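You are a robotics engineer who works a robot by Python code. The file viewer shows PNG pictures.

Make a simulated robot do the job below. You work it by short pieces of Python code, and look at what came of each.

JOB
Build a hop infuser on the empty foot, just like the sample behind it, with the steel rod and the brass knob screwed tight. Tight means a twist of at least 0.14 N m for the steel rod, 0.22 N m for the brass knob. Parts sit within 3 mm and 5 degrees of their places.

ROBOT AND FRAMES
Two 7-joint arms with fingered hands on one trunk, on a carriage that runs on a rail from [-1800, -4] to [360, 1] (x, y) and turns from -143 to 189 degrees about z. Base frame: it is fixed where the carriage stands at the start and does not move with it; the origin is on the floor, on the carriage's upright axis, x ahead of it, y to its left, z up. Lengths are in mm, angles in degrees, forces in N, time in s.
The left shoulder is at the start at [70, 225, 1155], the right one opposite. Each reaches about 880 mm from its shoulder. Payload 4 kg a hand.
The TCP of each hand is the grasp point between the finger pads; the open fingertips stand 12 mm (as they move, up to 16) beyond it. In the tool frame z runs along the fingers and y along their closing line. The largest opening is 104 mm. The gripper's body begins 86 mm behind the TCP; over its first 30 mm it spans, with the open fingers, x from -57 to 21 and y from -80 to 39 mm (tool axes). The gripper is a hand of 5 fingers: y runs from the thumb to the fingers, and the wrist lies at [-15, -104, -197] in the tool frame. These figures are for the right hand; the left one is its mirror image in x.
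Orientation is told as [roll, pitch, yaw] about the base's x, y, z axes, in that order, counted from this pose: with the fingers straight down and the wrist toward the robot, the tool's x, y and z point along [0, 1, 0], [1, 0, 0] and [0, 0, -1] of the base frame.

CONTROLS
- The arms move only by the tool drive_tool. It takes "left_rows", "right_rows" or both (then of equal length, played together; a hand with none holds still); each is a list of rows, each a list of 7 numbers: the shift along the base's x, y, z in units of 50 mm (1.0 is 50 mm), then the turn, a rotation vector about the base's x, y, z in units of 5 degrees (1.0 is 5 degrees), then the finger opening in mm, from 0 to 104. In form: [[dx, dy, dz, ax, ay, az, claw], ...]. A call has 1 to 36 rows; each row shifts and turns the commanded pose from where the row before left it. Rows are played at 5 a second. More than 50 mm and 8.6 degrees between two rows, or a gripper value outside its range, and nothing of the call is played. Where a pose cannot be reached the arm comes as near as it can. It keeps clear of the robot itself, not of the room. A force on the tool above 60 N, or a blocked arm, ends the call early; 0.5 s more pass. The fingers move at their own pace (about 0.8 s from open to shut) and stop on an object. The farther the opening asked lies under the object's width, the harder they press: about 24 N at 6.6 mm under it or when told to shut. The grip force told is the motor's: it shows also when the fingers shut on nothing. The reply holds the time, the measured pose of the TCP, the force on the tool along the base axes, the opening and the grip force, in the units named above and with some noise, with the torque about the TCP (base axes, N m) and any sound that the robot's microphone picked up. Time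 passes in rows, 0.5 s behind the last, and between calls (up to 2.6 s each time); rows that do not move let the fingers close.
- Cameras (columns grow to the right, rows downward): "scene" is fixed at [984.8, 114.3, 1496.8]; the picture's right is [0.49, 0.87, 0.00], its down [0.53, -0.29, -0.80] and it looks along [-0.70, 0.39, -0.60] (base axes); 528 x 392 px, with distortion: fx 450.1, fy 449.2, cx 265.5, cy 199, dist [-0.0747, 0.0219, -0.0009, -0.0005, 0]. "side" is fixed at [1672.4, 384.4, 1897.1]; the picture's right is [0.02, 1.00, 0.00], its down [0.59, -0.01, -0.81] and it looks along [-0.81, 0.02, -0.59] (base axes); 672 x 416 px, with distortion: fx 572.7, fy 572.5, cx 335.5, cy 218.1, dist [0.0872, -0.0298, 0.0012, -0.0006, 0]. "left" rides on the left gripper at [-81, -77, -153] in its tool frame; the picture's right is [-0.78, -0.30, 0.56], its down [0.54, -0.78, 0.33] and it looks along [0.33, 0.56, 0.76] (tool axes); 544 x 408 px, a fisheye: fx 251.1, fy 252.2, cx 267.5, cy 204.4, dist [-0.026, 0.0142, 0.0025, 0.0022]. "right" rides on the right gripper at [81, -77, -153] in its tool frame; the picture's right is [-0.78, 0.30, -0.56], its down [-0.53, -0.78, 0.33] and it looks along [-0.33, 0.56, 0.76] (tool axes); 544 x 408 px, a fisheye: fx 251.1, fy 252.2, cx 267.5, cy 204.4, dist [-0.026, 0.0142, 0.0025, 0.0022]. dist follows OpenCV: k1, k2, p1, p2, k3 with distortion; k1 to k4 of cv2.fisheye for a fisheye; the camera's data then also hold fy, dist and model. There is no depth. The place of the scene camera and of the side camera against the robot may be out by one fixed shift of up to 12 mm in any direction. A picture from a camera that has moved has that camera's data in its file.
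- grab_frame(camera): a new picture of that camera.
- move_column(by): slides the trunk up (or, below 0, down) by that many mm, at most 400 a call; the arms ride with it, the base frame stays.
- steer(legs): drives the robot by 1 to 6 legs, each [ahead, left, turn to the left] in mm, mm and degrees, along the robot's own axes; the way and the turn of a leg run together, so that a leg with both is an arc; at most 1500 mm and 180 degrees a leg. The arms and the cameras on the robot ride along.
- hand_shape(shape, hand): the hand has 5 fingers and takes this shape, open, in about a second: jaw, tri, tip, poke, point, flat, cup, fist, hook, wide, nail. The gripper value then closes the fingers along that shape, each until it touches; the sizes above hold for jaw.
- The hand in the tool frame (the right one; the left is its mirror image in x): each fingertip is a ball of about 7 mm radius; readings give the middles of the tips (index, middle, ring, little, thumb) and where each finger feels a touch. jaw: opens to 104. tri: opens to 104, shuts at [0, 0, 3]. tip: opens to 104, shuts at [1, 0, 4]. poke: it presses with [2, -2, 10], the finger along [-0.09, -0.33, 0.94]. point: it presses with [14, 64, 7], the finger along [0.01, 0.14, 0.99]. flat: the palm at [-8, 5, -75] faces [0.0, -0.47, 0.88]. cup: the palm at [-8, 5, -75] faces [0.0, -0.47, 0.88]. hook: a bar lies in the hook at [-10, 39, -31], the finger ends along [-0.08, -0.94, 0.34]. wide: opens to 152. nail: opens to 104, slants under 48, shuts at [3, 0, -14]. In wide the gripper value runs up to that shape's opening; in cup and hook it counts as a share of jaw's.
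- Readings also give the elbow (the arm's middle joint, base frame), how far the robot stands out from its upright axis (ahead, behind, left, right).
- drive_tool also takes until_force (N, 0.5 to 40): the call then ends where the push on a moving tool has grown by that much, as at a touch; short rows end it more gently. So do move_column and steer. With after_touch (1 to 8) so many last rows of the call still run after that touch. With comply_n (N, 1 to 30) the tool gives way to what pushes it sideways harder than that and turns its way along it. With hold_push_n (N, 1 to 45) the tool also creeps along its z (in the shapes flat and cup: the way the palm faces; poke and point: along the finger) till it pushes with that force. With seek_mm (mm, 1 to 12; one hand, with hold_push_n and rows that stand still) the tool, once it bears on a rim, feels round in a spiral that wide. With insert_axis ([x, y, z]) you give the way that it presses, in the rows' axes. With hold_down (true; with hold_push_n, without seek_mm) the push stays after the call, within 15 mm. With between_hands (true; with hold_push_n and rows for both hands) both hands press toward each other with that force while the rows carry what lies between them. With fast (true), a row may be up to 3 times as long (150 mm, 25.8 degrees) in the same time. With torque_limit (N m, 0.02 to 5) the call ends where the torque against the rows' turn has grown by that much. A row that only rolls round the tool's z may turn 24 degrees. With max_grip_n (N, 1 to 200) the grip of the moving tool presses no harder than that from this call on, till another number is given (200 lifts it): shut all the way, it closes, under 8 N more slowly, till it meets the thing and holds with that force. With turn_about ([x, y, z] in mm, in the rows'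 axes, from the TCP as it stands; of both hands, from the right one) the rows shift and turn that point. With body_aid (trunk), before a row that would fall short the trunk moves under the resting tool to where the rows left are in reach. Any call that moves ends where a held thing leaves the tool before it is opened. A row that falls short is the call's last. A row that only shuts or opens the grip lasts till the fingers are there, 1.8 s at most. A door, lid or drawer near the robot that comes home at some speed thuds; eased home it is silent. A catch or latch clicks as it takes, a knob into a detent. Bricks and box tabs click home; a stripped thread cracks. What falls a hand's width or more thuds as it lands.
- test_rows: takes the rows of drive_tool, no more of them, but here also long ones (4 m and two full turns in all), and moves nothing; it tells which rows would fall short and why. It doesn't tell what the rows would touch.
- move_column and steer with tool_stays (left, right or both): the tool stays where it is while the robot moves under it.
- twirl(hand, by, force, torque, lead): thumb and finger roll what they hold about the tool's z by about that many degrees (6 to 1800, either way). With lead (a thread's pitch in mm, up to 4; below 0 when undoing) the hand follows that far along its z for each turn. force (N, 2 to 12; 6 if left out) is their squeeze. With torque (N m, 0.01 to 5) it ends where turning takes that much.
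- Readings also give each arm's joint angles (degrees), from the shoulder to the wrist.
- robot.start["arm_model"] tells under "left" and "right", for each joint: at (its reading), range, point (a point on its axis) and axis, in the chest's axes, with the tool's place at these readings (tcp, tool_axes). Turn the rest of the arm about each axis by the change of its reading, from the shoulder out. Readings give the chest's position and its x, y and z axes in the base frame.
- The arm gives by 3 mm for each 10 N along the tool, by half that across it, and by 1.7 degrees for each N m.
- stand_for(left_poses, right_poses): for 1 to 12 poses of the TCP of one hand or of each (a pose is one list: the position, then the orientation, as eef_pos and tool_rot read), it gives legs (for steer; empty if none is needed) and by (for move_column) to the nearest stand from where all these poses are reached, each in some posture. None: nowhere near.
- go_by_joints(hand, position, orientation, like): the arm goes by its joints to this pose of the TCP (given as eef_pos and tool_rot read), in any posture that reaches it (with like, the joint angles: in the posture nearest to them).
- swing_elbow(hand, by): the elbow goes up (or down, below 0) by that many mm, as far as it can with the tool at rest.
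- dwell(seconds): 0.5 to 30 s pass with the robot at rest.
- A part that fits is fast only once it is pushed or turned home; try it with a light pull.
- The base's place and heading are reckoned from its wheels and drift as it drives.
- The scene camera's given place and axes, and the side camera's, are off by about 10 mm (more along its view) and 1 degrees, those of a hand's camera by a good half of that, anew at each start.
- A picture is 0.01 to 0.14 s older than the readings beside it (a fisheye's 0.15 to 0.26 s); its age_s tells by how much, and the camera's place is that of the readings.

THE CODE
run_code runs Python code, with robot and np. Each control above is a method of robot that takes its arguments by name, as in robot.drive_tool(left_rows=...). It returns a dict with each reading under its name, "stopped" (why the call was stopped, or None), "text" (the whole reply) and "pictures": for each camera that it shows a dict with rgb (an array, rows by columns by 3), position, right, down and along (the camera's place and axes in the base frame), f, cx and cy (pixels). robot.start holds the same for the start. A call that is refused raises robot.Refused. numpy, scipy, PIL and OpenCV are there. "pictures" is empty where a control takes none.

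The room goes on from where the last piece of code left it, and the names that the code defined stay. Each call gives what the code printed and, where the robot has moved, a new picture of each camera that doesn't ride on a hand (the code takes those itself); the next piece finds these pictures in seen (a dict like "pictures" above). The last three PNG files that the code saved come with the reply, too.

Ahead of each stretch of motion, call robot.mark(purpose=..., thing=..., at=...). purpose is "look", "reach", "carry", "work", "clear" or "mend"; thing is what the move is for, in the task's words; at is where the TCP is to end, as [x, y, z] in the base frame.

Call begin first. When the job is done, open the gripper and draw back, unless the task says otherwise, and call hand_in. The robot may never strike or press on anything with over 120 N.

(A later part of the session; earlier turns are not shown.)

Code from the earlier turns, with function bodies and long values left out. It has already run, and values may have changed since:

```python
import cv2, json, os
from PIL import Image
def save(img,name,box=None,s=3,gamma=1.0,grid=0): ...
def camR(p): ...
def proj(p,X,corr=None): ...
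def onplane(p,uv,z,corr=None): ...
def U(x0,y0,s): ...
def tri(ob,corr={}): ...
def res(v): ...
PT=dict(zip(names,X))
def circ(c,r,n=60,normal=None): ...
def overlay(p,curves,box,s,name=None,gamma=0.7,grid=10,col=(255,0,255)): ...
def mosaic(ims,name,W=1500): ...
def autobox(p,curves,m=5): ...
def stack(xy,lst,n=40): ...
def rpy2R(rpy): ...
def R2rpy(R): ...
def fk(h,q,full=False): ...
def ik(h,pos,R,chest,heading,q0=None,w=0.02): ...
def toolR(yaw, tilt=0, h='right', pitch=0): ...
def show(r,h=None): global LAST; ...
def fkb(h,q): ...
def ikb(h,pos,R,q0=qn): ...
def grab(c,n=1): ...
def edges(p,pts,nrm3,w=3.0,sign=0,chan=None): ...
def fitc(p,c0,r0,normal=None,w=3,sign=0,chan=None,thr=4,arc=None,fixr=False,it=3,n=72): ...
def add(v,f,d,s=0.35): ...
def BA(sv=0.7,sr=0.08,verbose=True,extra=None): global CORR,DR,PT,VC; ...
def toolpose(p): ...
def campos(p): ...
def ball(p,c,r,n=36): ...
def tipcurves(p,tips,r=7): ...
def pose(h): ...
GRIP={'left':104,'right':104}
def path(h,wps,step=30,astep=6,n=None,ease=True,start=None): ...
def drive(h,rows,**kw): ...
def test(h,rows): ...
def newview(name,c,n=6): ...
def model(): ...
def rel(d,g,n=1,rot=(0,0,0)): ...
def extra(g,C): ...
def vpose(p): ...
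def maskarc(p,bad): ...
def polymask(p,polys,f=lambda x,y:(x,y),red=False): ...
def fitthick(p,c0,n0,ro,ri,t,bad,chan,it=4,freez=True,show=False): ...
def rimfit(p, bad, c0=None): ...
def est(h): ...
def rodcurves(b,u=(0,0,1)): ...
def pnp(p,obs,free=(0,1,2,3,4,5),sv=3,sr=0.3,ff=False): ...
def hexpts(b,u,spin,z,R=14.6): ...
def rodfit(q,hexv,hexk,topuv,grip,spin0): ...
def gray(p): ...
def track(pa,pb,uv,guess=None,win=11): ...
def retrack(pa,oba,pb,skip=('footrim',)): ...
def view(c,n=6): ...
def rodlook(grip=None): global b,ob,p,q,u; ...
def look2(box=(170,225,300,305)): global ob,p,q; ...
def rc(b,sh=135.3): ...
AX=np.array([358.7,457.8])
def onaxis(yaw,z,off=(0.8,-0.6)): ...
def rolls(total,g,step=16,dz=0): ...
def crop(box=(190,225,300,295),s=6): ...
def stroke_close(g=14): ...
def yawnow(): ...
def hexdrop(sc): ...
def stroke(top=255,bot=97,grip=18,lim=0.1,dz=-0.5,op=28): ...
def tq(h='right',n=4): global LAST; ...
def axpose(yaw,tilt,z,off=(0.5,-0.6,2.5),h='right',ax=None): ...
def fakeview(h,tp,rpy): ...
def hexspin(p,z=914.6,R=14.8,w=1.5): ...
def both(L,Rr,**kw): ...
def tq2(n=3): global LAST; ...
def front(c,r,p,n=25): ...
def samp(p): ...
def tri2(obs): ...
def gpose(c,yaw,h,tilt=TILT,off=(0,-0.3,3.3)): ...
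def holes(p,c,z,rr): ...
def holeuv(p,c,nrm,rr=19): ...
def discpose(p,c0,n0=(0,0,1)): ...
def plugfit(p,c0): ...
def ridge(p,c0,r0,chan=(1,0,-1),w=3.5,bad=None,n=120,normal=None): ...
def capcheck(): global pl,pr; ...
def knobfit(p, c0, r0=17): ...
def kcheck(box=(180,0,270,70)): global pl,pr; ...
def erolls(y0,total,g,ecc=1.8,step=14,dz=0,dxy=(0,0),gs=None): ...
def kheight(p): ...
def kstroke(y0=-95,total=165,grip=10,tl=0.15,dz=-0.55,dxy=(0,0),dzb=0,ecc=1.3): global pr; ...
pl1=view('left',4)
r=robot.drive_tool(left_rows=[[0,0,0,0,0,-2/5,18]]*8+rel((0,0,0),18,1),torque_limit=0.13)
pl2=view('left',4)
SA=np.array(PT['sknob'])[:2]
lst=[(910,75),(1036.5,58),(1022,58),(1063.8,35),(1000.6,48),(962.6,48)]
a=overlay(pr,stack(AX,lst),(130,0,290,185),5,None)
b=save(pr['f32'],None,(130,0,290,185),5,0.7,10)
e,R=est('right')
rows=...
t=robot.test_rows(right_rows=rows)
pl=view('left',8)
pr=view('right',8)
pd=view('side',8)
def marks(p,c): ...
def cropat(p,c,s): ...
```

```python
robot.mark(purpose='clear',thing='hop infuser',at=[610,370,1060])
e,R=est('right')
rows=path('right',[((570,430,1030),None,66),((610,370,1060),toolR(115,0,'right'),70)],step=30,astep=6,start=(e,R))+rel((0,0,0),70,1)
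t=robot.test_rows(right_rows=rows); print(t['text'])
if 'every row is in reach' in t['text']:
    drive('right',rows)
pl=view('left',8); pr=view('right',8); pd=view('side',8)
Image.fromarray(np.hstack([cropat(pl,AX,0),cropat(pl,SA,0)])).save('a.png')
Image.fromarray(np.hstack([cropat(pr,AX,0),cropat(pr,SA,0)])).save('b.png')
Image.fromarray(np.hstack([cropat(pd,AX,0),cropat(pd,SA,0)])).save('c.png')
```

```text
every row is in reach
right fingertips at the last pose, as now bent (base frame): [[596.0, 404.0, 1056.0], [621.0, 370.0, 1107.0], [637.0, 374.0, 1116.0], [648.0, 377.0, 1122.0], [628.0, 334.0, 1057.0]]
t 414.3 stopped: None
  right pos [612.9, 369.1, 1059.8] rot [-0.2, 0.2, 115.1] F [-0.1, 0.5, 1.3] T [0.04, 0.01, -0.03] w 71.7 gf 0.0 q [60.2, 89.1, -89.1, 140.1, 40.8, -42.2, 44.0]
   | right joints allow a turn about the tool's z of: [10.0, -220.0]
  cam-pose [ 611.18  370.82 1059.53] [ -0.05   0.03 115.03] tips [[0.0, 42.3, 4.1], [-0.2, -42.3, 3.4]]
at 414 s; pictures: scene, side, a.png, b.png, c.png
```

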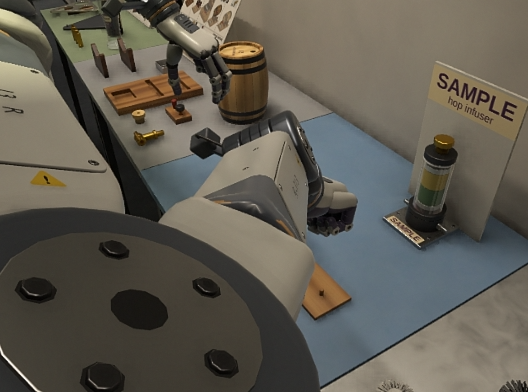

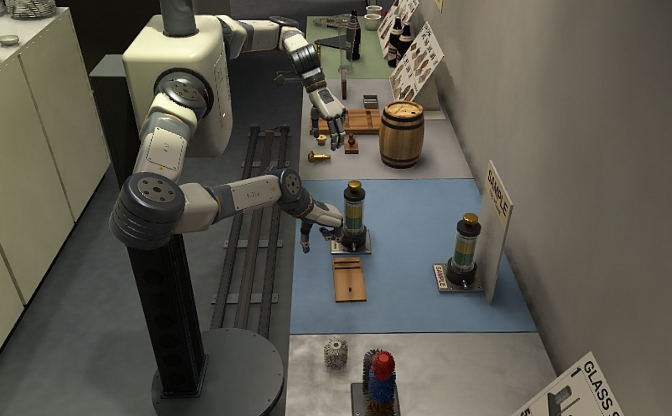

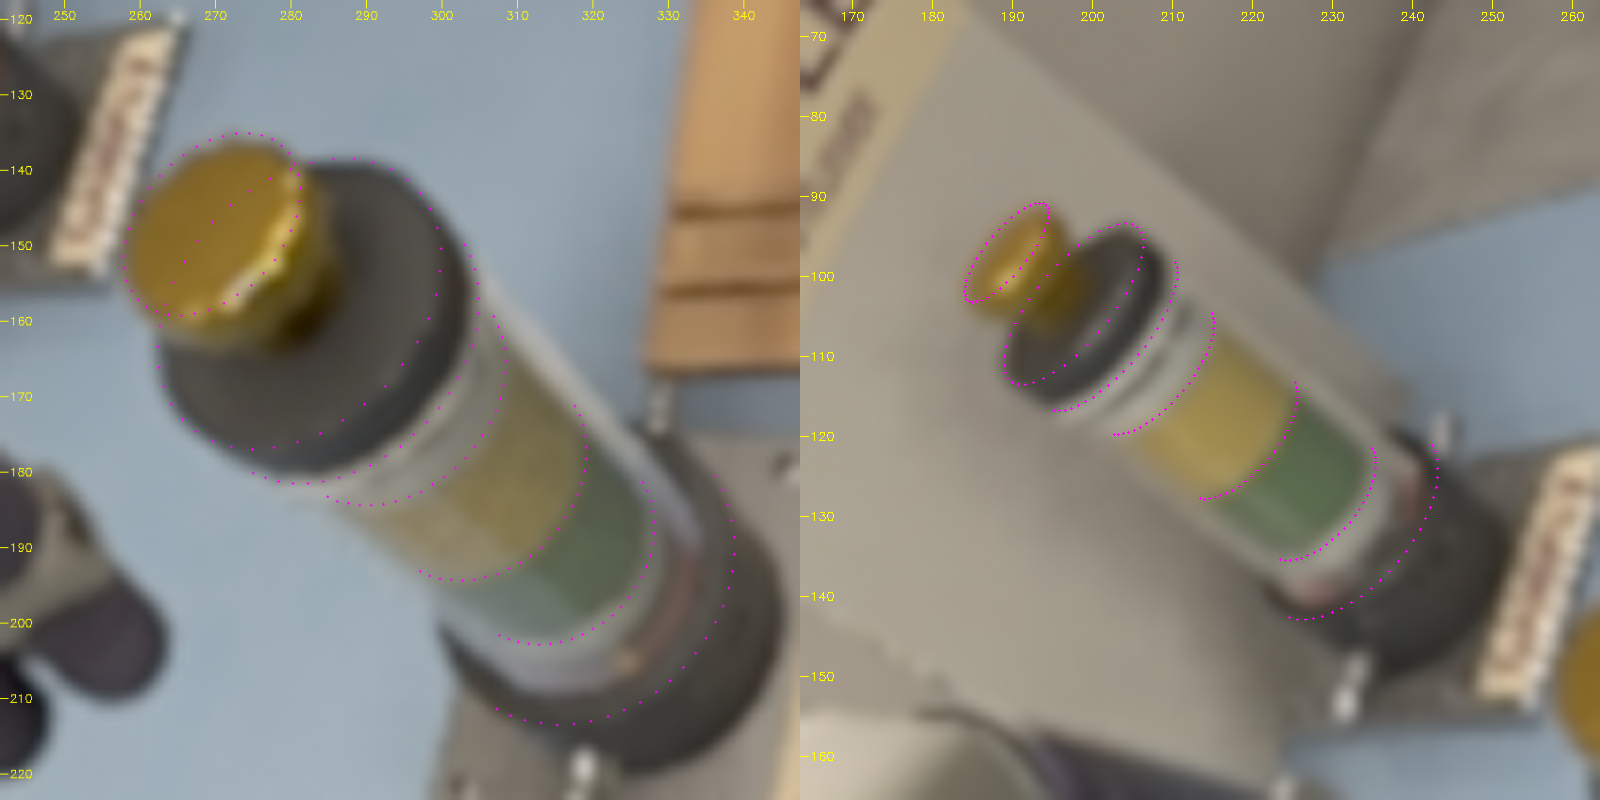

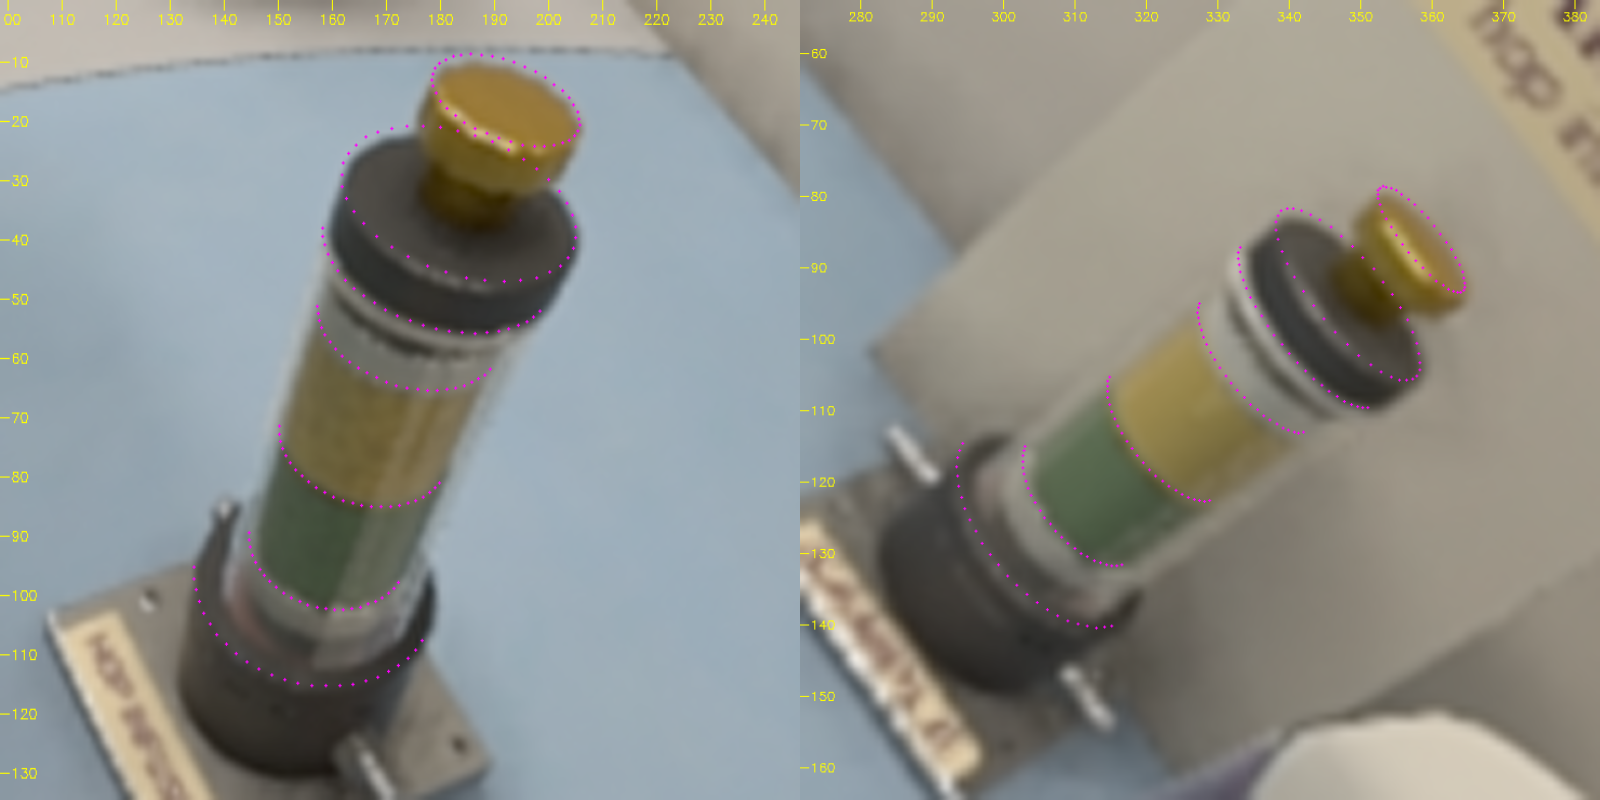

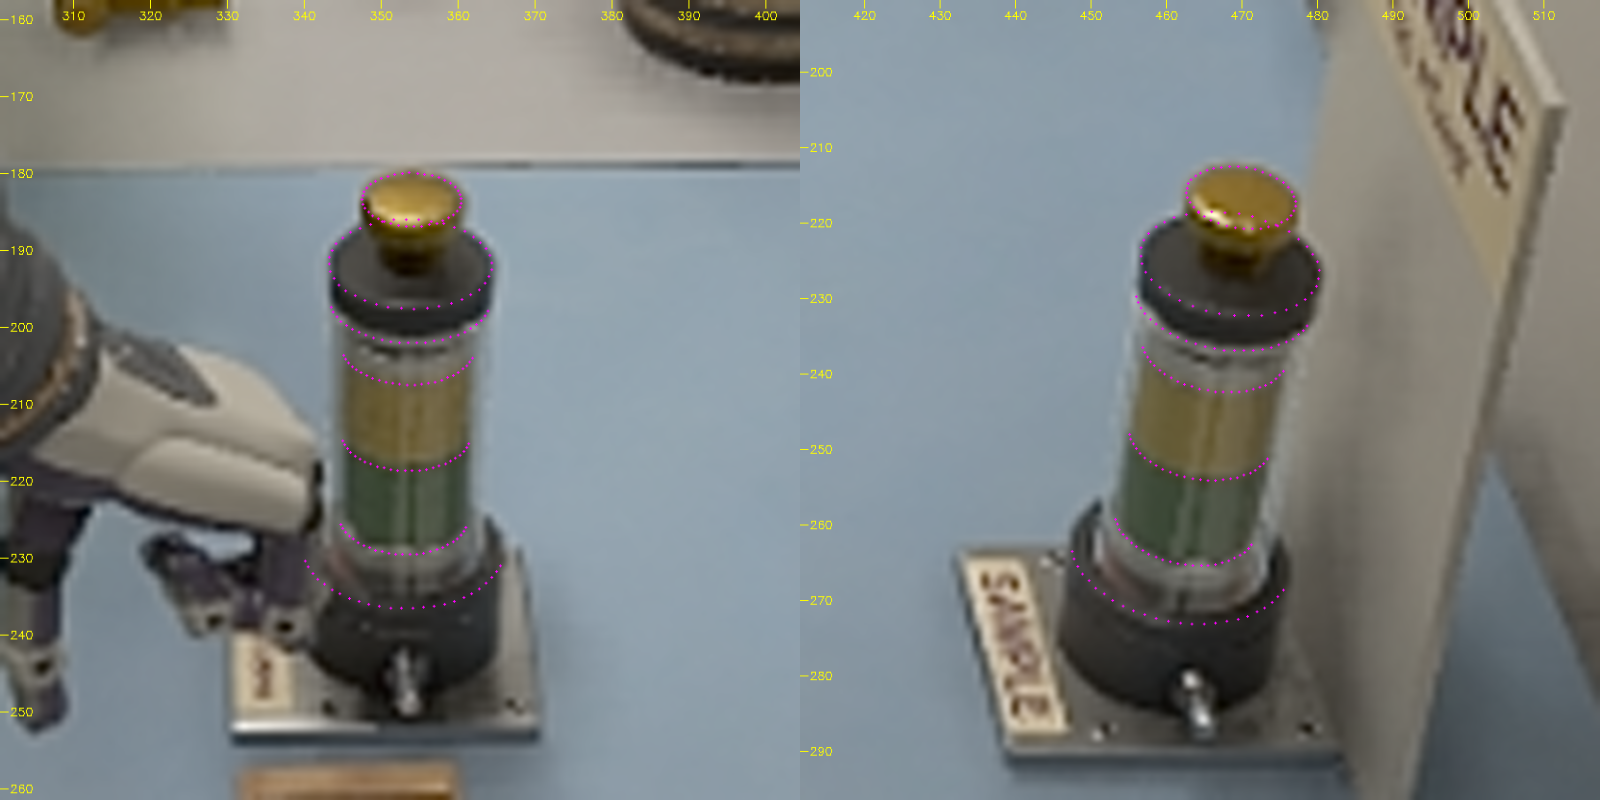

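Request:
hand_in()

```text
Handed in.
```

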